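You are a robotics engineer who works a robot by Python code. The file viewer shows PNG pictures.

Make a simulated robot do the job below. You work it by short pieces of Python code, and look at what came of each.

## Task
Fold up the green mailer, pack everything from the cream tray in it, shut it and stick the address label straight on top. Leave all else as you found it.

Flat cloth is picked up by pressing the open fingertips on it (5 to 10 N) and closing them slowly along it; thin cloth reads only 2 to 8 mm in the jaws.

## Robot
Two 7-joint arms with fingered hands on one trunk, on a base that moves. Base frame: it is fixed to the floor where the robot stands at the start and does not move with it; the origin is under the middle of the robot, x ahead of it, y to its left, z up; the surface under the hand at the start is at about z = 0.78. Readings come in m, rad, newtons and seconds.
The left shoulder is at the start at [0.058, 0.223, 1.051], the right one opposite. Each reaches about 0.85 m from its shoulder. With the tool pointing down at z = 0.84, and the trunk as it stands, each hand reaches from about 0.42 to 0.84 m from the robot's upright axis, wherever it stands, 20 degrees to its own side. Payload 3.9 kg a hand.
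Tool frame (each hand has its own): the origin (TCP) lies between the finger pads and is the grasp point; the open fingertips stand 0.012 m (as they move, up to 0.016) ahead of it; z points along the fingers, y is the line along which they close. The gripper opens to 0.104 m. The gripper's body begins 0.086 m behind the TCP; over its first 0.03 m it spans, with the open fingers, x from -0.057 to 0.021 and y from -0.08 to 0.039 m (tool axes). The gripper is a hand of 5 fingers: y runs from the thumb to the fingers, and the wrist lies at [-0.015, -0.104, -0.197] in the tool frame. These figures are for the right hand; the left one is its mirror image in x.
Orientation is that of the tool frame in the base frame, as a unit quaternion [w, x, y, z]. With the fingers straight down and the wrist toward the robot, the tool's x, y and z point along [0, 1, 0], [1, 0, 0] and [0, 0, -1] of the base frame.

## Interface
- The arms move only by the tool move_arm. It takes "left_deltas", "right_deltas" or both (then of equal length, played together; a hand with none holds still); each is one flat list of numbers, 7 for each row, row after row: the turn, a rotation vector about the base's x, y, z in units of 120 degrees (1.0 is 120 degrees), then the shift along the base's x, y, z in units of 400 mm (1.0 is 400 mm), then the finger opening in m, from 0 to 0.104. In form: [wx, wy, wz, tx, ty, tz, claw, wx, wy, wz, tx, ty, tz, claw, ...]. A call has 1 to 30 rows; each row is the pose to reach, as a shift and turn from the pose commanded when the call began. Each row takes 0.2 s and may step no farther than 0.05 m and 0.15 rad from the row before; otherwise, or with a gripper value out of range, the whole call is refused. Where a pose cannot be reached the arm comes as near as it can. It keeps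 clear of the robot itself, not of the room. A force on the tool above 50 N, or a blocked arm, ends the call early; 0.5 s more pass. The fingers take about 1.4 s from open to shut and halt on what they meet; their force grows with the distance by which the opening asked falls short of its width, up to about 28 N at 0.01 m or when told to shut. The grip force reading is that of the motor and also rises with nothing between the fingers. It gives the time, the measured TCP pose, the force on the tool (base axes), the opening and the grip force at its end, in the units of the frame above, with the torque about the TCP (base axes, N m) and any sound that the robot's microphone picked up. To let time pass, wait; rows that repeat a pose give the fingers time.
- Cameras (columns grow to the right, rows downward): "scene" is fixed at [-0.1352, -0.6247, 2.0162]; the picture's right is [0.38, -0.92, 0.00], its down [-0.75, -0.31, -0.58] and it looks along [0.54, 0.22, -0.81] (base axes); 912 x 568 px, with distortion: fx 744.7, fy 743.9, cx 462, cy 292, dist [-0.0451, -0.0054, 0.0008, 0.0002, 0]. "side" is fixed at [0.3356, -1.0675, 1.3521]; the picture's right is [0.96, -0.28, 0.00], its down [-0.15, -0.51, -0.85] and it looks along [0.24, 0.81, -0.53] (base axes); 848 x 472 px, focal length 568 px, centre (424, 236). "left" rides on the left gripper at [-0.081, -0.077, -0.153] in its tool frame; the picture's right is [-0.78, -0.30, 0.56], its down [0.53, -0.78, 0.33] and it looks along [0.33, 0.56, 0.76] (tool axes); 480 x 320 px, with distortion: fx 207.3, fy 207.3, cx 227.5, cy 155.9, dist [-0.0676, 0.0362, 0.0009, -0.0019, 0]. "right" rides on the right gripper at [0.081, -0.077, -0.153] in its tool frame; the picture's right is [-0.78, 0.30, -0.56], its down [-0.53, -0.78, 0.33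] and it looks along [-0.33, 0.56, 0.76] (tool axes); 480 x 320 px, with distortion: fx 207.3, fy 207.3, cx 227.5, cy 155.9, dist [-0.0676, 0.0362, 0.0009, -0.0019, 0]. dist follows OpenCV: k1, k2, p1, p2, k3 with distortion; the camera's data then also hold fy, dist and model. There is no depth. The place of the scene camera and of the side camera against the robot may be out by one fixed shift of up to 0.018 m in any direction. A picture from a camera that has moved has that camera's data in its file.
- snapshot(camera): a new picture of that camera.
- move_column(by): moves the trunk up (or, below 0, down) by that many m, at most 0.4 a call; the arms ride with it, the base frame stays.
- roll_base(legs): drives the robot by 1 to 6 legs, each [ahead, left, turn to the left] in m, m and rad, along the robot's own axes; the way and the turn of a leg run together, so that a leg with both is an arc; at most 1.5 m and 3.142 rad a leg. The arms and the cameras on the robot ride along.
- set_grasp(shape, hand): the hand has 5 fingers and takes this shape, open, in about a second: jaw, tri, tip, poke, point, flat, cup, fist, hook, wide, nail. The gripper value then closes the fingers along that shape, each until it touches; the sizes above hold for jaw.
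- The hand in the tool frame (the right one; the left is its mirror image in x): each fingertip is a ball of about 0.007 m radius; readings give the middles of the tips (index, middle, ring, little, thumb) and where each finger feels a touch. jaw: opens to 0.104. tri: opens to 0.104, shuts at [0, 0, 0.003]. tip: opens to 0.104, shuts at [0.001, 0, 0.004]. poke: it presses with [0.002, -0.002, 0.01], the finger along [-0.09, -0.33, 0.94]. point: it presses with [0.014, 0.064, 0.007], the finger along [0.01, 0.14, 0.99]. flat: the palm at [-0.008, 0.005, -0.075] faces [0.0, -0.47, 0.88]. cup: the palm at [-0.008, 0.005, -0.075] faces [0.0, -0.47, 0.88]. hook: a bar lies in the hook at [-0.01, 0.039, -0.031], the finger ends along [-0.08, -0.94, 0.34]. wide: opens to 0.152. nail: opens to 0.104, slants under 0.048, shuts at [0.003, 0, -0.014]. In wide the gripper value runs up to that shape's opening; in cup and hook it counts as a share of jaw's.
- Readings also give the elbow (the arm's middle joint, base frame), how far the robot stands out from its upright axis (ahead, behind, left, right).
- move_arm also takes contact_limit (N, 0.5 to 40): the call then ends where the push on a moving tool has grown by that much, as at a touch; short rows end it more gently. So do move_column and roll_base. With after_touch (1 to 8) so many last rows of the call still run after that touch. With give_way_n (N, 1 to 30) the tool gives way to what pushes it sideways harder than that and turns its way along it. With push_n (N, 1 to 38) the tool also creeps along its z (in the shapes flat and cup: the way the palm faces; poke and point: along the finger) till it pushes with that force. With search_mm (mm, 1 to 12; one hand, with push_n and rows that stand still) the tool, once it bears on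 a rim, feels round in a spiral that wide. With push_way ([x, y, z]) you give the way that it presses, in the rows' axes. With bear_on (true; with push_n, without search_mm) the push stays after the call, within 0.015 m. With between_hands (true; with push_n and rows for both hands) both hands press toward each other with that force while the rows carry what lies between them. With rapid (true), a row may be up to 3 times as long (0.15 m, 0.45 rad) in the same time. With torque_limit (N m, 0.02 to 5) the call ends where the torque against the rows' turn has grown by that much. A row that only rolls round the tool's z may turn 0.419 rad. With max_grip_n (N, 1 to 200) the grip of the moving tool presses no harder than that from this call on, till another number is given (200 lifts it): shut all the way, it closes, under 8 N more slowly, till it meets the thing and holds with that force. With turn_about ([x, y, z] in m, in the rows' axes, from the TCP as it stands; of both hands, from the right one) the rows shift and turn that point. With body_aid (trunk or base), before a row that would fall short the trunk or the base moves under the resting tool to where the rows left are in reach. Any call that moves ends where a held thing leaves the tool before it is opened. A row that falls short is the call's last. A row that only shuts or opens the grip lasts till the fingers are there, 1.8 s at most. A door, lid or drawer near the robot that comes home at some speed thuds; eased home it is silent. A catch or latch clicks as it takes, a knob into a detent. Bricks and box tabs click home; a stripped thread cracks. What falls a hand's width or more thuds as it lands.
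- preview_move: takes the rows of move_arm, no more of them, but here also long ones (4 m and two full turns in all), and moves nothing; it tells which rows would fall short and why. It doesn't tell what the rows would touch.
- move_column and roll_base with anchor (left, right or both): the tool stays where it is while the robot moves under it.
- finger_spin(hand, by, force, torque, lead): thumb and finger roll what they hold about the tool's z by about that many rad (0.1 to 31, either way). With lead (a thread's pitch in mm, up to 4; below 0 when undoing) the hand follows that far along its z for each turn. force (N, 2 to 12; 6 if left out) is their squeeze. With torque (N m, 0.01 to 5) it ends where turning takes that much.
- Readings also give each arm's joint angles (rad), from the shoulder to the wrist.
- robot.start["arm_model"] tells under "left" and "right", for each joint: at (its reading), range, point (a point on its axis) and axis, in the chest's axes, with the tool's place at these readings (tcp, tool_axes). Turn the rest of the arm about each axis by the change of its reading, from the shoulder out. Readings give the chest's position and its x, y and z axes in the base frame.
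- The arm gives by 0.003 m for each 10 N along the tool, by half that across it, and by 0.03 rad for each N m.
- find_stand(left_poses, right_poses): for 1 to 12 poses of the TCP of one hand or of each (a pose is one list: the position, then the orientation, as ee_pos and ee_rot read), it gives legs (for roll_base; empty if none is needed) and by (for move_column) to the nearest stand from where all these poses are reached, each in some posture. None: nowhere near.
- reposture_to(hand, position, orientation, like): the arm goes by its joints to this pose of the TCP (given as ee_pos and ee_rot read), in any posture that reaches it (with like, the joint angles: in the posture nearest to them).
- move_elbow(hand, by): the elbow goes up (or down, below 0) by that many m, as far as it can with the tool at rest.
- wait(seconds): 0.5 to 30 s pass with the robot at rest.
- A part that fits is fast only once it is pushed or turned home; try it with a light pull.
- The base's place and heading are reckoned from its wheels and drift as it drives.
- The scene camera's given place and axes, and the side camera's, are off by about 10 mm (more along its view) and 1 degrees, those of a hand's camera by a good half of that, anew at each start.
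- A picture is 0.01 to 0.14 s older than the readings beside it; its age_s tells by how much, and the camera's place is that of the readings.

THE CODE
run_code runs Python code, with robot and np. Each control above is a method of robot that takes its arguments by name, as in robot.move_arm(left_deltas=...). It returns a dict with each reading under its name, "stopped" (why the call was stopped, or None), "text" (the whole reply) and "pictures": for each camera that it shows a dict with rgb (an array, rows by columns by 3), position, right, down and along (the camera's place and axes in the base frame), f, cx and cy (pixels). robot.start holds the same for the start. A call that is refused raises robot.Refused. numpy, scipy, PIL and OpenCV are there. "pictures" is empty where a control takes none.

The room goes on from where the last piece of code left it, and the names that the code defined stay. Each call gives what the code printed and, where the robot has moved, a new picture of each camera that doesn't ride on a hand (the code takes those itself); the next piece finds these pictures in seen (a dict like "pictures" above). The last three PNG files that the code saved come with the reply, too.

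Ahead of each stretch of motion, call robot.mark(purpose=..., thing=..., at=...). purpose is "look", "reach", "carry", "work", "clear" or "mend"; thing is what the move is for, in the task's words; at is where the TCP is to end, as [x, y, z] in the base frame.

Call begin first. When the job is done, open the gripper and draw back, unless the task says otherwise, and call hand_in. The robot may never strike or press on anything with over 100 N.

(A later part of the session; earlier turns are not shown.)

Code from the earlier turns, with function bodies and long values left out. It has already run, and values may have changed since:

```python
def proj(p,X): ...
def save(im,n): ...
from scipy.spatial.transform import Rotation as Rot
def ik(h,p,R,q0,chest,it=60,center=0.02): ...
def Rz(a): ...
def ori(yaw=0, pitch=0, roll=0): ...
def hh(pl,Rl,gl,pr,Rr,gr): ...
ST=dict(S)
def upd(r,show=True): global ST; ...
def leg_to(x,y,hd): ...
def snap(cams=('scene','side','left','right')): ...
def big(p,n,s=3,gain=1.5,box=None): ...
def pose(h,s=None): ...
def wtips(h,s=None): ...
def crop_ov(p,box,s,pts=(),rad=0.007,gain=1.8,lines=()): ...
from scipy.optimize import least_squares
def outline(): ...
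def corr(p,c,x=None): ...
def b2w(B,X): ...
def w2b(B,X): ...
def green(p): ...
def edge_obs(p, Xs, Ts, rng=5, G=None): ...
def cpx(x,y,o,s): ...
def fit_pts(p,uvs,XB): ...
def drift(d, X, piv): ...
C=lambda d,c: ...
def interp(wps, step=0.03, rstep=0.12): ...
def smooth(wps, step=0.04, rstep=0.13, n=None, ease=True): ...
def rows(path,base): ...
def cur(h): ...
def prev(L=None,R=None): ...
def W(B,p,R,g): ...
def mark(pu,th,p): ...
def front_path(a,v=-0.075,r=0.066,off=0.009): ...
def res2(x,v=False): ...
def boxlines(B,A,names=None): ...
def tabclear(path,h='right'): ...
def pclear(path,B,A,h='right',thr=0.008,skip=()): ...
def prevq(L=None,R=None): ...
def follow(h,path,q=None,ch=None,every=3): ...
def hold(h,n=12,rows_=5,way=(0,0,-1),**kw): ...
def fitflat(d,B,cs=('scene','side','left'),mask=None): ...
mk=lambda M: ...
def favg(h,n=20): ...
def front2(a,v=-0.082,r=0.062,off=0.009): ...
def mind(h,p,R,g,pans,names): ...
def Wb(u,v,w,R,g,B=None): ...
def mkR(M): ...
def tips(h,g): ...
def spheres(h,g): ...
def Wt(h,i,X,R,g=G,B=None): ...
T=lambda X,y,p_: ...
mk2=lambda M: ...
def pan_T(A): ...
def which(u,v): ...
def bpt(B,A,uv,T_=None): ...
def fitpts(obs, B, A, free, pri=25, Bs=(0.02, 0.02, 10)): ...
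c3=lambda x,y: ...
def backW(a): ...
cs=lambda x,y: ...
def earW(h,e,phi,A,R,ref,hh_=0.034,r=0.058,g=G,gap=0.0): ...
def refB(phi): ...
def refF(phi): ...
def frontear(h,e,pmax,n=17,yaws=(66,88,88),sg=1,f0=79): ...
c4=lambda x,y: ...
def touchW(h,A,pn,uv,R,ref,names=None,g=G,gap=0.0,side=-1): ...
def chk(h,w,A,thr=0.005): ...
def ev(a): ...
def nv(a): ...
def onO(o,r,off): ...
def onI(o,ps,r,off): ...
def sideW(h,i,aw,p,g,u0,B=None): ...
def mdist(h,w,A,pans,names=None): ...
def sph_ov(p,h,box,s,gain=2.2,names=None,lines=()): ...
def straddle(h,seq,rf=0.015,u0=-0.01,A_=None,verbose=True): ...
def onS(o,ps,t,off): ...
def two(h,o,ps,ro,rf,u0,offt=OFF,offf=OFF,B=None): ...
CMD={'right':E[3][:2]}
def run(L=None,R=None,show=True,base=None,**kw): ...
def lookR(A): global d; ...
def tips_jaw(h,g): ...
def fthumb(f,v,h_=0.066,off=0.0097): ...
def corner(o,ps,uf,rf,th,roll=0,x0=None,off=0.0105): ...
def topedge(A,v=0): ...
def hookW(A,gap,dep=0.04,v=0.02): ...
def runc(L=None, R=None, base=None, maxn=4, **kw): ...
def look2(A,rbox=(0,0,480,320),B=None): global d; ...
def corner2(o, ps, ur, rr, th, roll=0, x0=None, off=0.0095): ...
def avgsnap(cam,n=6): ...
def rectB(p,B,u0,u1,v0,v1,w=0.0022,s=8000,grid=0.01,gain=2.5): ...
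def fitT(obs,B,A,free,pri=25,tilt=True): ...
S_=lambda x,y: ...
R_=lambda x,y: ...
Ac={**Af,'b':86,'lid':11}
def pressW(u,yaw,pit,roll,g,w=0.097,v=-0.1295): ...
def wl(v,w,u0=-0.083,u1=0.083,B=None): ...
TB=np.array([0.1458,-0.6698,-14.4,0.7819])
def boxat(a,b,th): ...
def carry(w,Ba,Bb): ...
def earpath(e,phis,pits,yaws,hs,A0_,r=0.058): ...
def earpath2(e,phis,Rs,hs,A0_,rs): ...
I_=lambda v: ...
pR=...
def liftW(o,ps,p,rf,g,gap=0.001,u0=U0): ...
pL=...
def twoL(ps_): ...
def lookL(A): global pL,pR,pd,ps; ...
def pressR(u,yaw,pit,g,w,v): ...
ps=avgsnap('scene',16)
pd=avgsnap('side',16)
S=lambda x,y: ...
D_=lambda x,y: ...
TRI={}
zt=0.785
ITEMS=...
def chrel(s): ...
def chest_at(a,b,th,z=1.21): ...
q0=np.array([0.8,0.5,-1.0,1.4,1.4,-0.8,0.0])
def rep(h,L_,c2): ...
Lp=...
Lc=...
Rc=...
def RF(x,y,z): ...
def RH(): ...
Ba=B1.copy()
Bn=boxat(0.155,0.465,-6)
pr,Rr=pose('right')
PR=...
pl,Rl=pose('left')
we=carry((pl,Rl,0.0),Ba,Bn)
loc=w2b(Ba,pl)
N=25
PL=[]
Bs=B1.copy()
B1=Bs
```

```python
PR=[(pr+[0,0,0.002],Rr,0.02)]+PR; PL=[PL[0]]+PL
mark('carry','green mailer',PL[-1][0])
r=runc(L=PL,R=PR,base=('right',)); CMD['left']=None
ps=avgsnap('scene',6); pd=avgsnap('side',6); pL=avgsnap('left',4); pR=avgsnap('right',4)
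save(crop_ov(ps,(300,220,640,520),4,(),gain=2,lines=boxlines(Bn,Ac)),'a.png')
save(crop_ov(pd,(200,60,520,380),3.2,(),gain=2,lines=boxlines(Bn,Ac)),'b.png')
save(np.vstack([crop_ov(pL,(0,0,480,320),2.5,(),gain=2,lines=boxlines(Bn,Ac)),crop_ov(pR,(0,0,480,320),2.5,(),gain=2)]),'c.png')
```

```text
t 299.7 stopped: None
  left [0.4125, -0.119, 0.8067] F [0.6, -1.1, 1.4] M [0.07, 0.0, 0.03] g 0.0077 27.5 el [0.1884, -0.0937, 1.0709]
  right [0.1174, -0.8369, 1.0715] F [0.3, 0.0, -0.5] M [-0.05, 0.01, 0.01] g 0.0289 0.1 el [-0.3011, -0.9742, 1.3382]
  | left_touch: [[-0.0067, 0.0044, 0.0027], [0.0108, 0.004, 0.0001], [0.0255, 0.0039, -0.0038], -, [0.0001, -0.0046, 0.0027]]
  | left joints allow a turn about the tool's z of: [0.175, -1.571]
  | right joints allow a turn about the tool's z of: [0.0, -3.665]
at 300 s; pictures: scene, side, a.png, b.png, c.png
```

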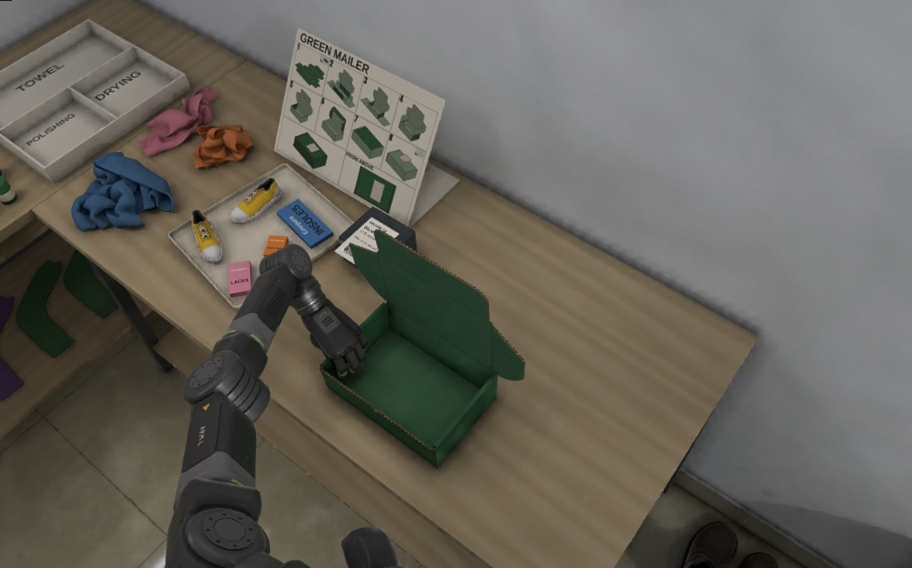

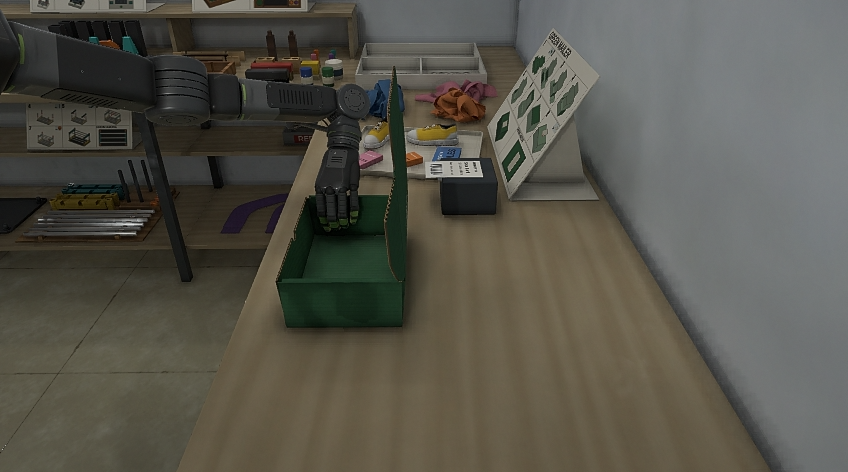

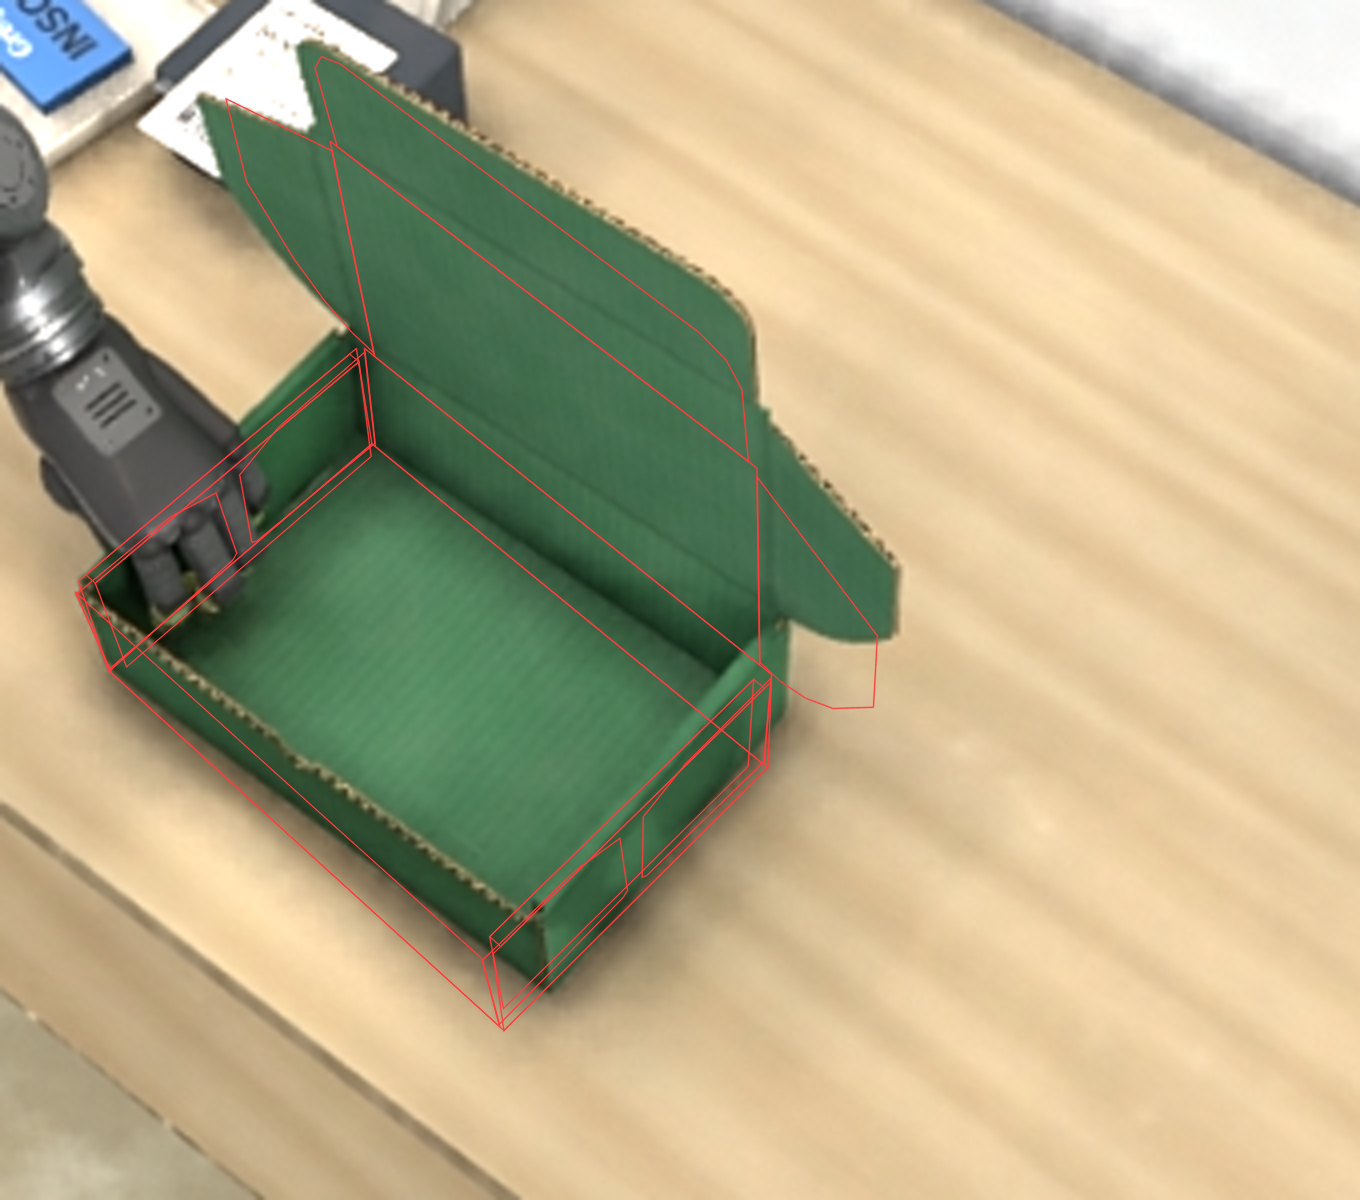

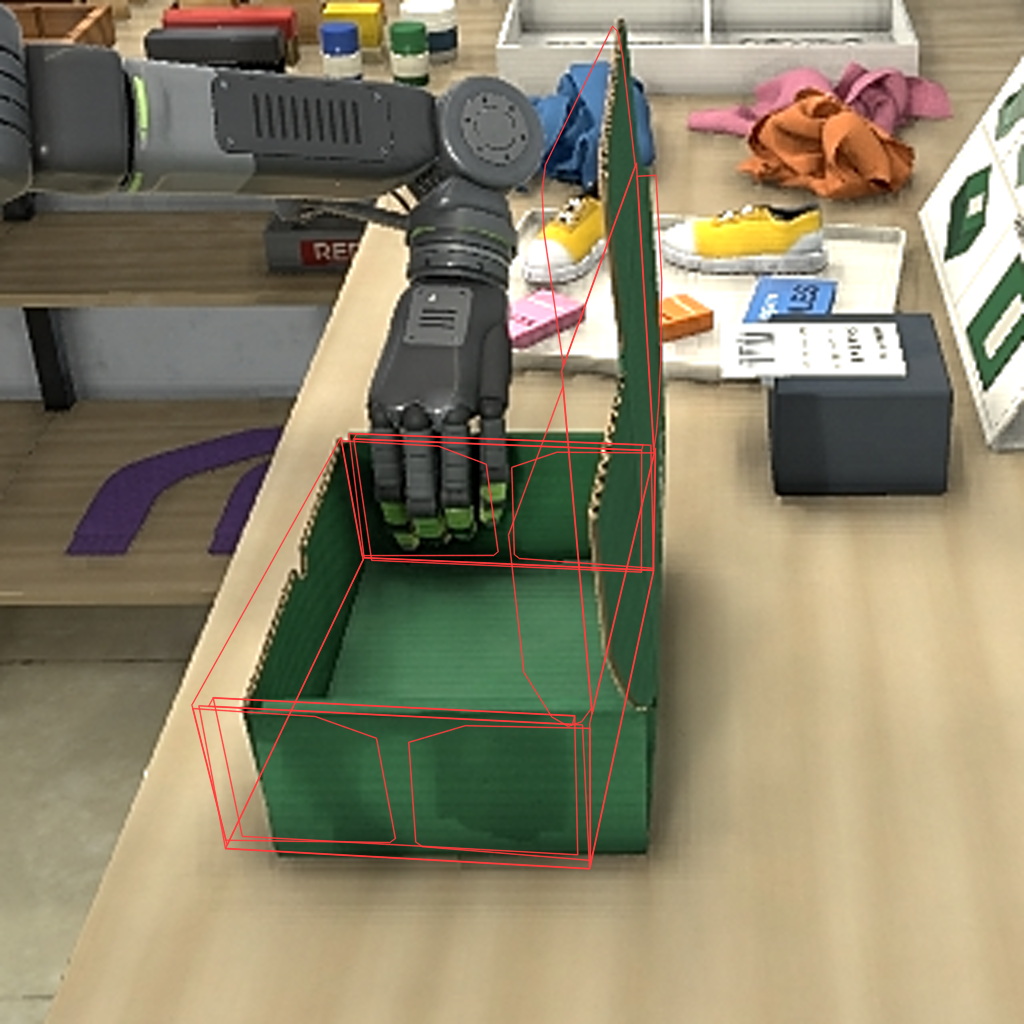

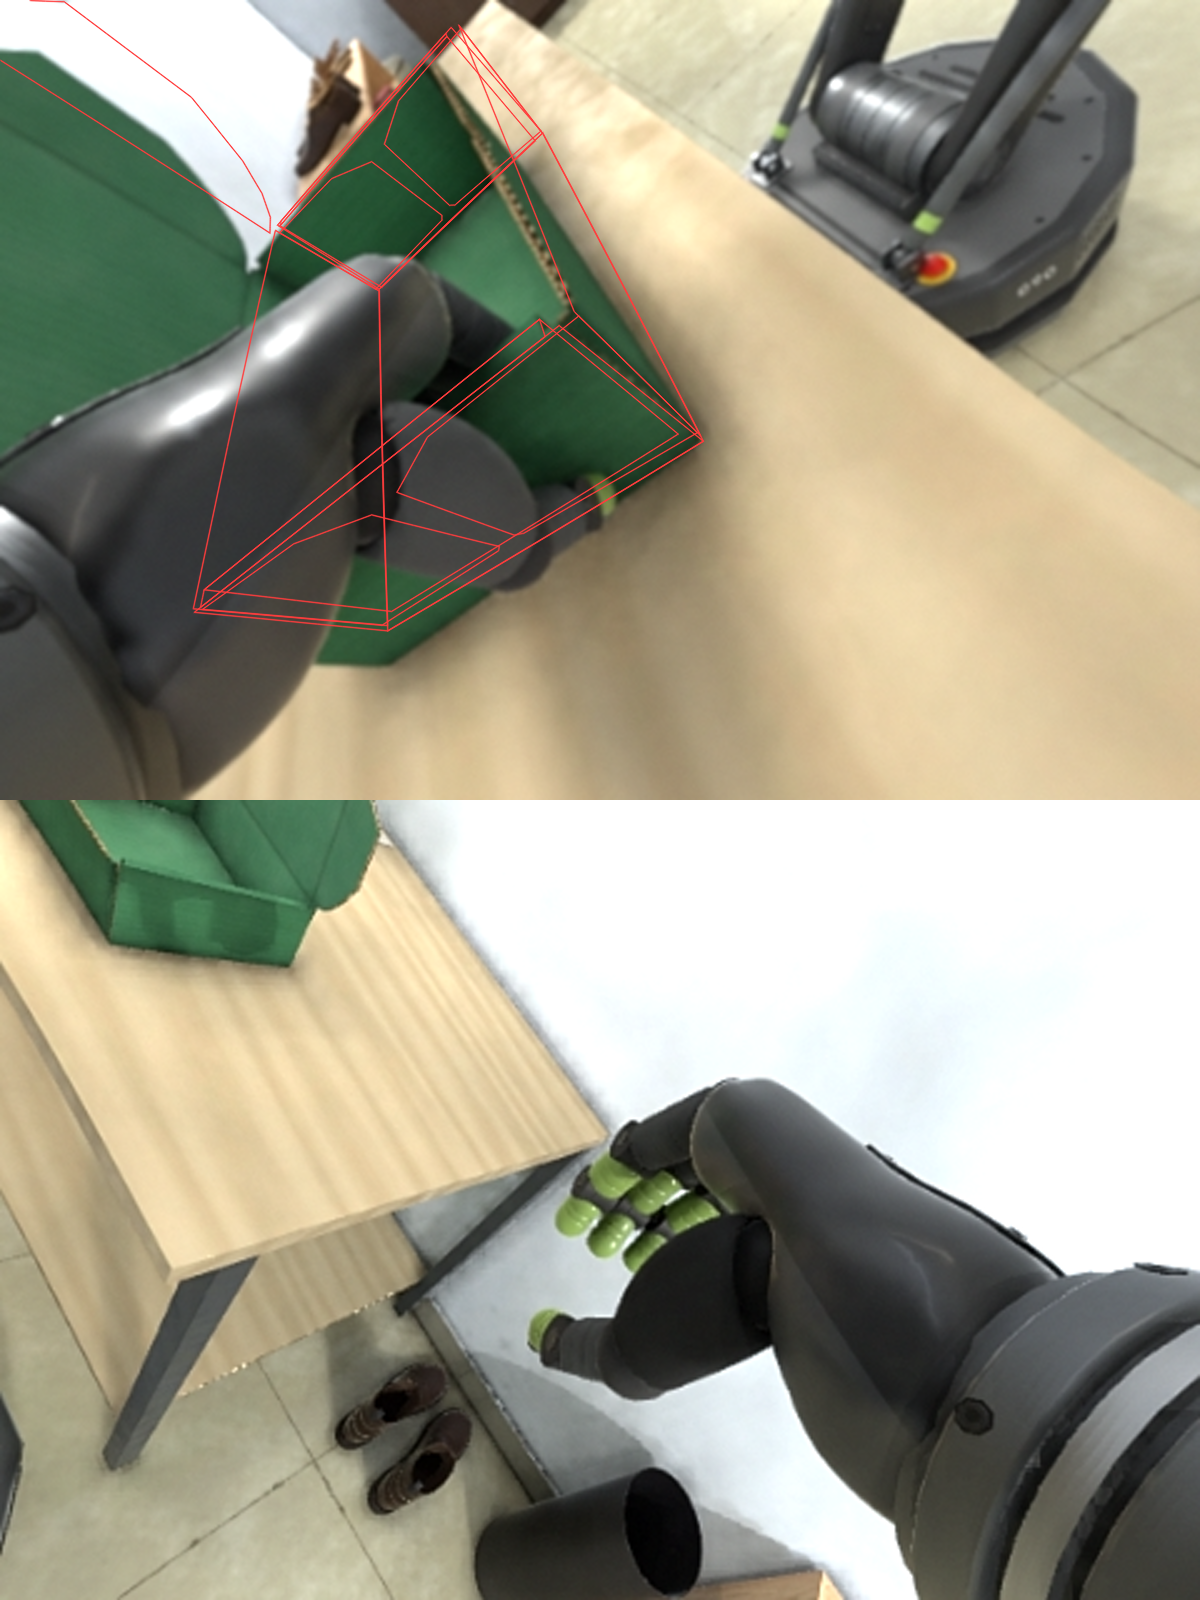

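```python
B1=boxat(0.168,0.468,-0.5)
pl,Rl=pose('left'); pb=w2b(B1,pl); Rb=Rz(-B1[2])@Rl; print(np.round(pb,3))
pe=RF(0.43,0.50,1.06)
PL=[(pl+[0,0,0.001],Rl,0.03)]*2+smooth([(pl,Rl,0.03),Wb(pb[0]-0.003,pb[1],0.08,Rb,0.034),Wb(pb[0]-0.005,pb[1]+0.002,0.14,ori(-88,6),0.05),(pe,ori(RH()-55,5),0.074)])
for w in PL: print(np.round(w2b(B1,w[0]),3),chk('left',w,Ac,0.01)[:3])
pv=prevq(L=PL); print(pv)
pS=b2w(TB,[-0.305,0.69,0]); leg=leg_to(pS[0],pS[1],np.radians(TB[2]-20)); print(leg)
if 'every row' in pv:
    mark('clear','green mailer',pe); r=runc(L=PL); CMD['left']=None
    ps0=avgsnap('scene',8); pd0=avgsnap('side',8)
    save(crop_ov(ps0,(300,220,560,480),5,(),gain=2,lines=boxlines(B1,Ac)),'a.png')
    save(crop_ov(pd0,(250,60,450,340),4.5,(),gain=2,lines=boxlines(B1,Ac)),'b.png')
```

```text
[-0.048  0.131  0.025]
[-0.048  0.131  0.026] [(6, 'iL', 'ix'), (6, 'iL', 'palm'), (6, 'sL', 'ix')]
[-0.048  0.131  0.026] [(6, 'iL', 'ix'), (6, 'iL', 'palm'), (6, 'sL', 'ix')]
[-0.05   0.131  0.053] [(9, 'iL', 'ixT')]
[-0.051  0.132  0.088] []
[-0.053  0.133  0.128] []
[-0.052  0.134  0.166] []
[-0.05   0.134  0.202] []
[-0.047  0.134  0.233] []
[-0.042  0.135  0.259] []
[-0.037  0.135  0.278] []
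every row is in reach
[-0.10341154293442119, 0.571294635211053, -0.3283932626860493]
t 302.2 stopped: None
  left [0.4226, -0.1184, 1.0601] F [-0.3, -0.2, 0.3] M [0.02, -0.02, 0.02] g 0.0744 0.1 el [0.1071, 0.0128, 1.1588]
  right [0.1178, -0.8363, 1.0741] F [0.2, 0.0, -0.2] M [-0.04, -0.01, -0.01] g 0.0289 0.0 el [-0.301, -0.9718, 1.3333]
  | left joints allow a turn about the tool's z of: [0.698, -4.363]
at 302 s; pictures: scene, side, a.png, b.png
```

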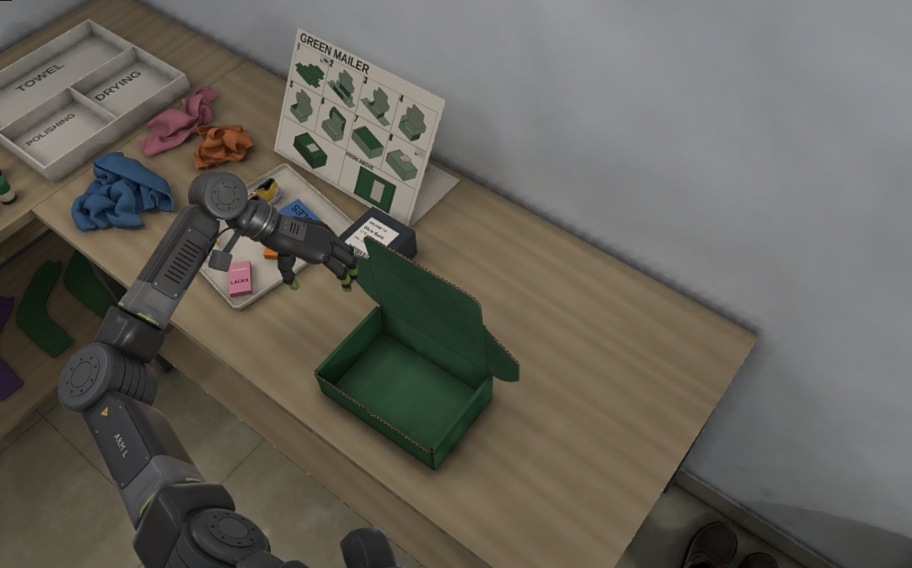

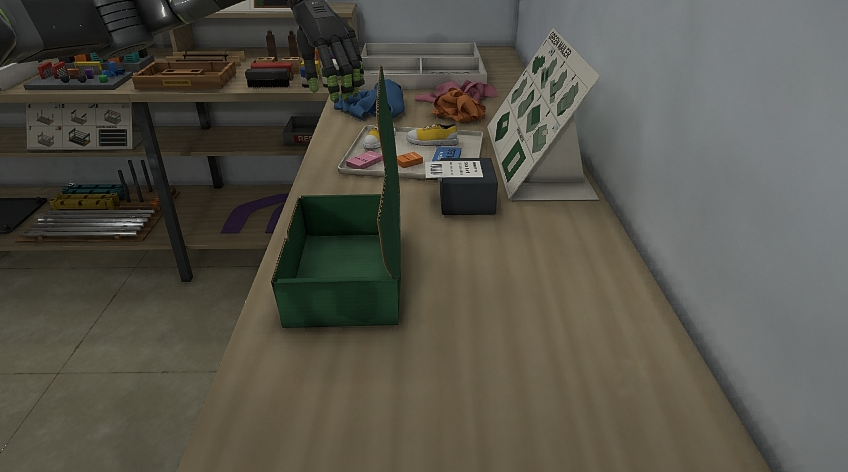

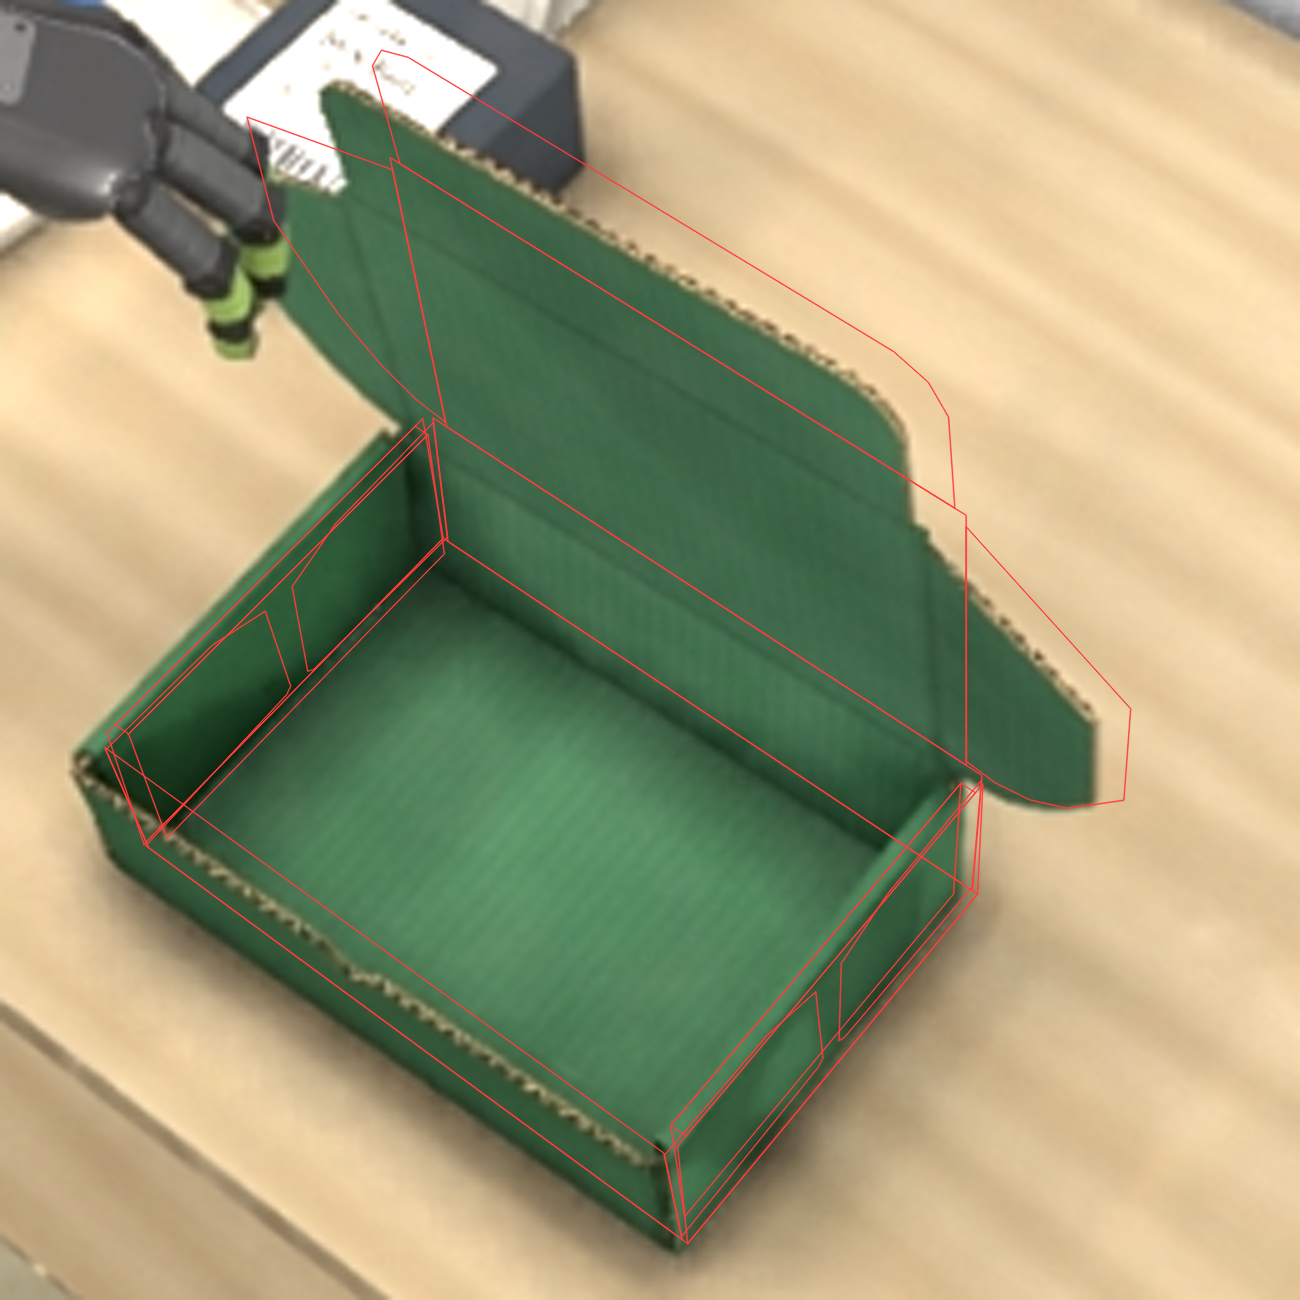

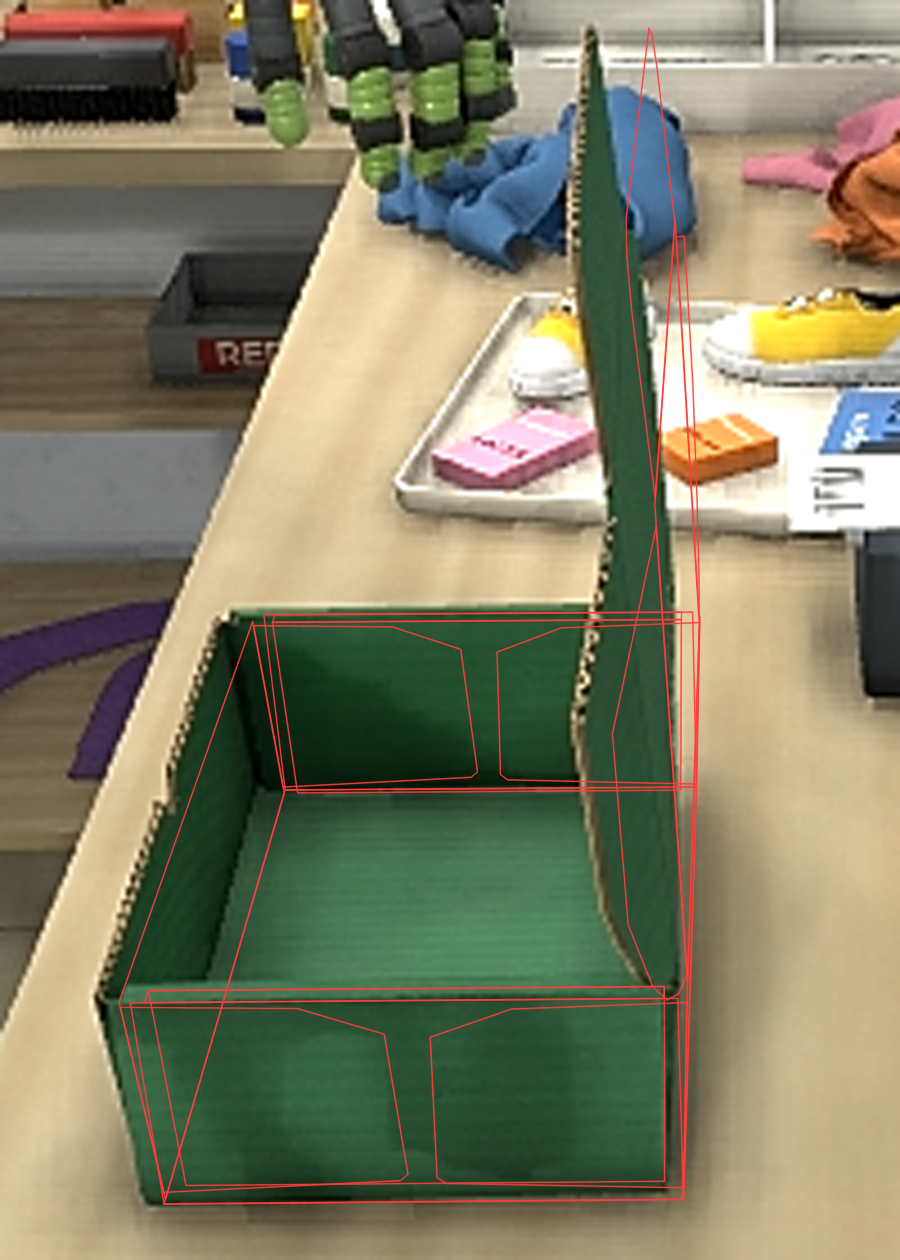

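```python
S=lambda x,y:cpx(x,y,(300,220),5); D_=lambda x,y:cpx(x,y,(250,60),4.5)
def fit3(obs3,obsP,B,A,free,pri=15):
    x0=np.r_[B[:3],[A.get(k,0) for k in free]]
    def un(x): return np.r_[x[:3],B[3]],{**A,**dict(zip(free,x[3:]))}
    def f(x):
        B_,A_=un(x); T_=pan_T(A_)
        return np.r_[np.concatenate([proj(p,b2w(B_,np.array(q,float)))-np.array(px) for p,q,px in obs3]+[proj(p,bpt(B_,A_,[q],T_)[0])-np.array(px) for p,q,px in obsP]),(x[3:]-x0[3:])/pri]
    s=least_squares(f,x0,loss='soft_l1',x_scale=np.r_[0.002,0.002,1,[2]*len(free)]); B_,A_=un(s.x); n=len(obs3)+len(obsP)
    print('B',np.round(B_,4),{k:round(float(A_[k]),1) for k in free},'res',np.round(np.linalg.norm(s.fun[:2*n].reshape(-1,2),axis=1),1)); return B_,A_
o3=[(ps0,(-0.088,0.133,0),S(112,858)),(ps0,(-0.088,-0.134,0),S(679,1253)),(pd0,(-0.0868,-0.1342,0),D_(147,1202)),(pd0,(0.0868,-0.1342,0),D_(667,1196)),(ps0,(0.0868,-0.134,0),S(960,897))]
oP=[(ps0,(-0.170,0.1305),S(76,770)),(ps0,(-0.170,-0.1305),S(655,1167)),(ps0,(0.308,-0.198),S(1097,718)),(ps0,(0.245,-0.198),S(1097,798)),(ps0,(0.341,-0.1235),S(927,530)),(pd0,(-0.170,-0.1305),D_(100,998)),(pd0,(-0.170,0.1305),D_(222,620)),(pd0,(0.308,-0.198),D_(577,722)),(pd0,(0.341,-0.1235),D_(612,520))]
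B1,Ax=fit3(o3,oP,B1,Ac,['f','b','lid','dR']); Ac.update(Ax); print(w2b(TB,[B1[0],B1[1],0.78]),B1[2]-TB[2])
pre={'L':pose('left'),'R':pose('right')}
pgoal=b2w(TB,[0.277,1.0,0.16]); mark('reach','things in the cream tray',pgoal)
r=upd(robot.roll_base(legs=[leg])); print(r['robot x, y, heading'])
if not r['stopped']:
    r=upd(robot.move_column(by=-0.12)); print(r['chest position'])
CMD['left']=CMD['right']=None
ps=avgsnap('scene',8); pd=avgsnap('side',8); pL=avgsnap('left',6); pR=avgsnap('right',6)
pts=np.r_[wtips('left'),wtips('right')]
save(crop_ov(ps,(120,100,520,568),3,pts,gain=1.8),'a.png')
save(crop_ov(pd,(0,0,520,472),3,pts,gain=1.8),'b.png')
lines=[TRI['or']+TRI['or'][:1],TRI['pk']+TRI['pk'][:1],TRI['lab']+TRI['lab'][:1],TRI['bl']]
save(np.vstack([crop_ov(pL,(0,0,480,320),3,(),gain=1.5,lines=lines+boxlines(B1,Ac)),crop_ov(pR,(0,0,480,320),3,(),gain=1.8,lines=lines+boxlines(B1,Ac))]),'c.png')
```

```text
B [  0.4183  -0.2519 -13.4792   0.7819] {'f': 85.9, 'b': 86.2, 'lid': 9.1, 'dR': 9.3} res [1.3 0.9 1.1 0.9 0.1 0.3 1.9 0.4 1.  0.3 0.  0.3 1.1 5. ]
[ 0.15997129  0.47250618 -0.0019    ] 0.9207938481311686
t 306.2 stopped: None
  left [0.6556, 0.2372, 1.0593] F [-0.6, 0.3, -0.1] M [0.02, -0.02, -0.03] g 0.075 0.1 el [0.4031, 0.4632, 1.1585]
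  right [0.14, -0.3469, 1.073] F [0.6, 1.0, 0.1] M [-0.03, 0.02, -0.02] g 0.0289 0.0 el [-0.2993, -0.3469, 1.3376]
[0.0289, 0.0639, -0.6]
t 308.3 stopped: None
  left [0.6554, 0.2366, 0.9408] F [-1.0, -0.8, 1.0] M [0.0, 0.0, 0.03] g 0.075 0.1 el [0.4089, 0.4514, 1.003]
  right [0.1457, -0.353, 0.9366] F [0.9, 0.2, 0.1] M [-0.02, -0.04, 0.02] g 0.0289 0.0 el [-0.2933, -0.3557, 1.1907]
[0.0301, 0.0604, 1.0872]
at 308 s; pictures: scene, side, a.png, b.png, c.png
```

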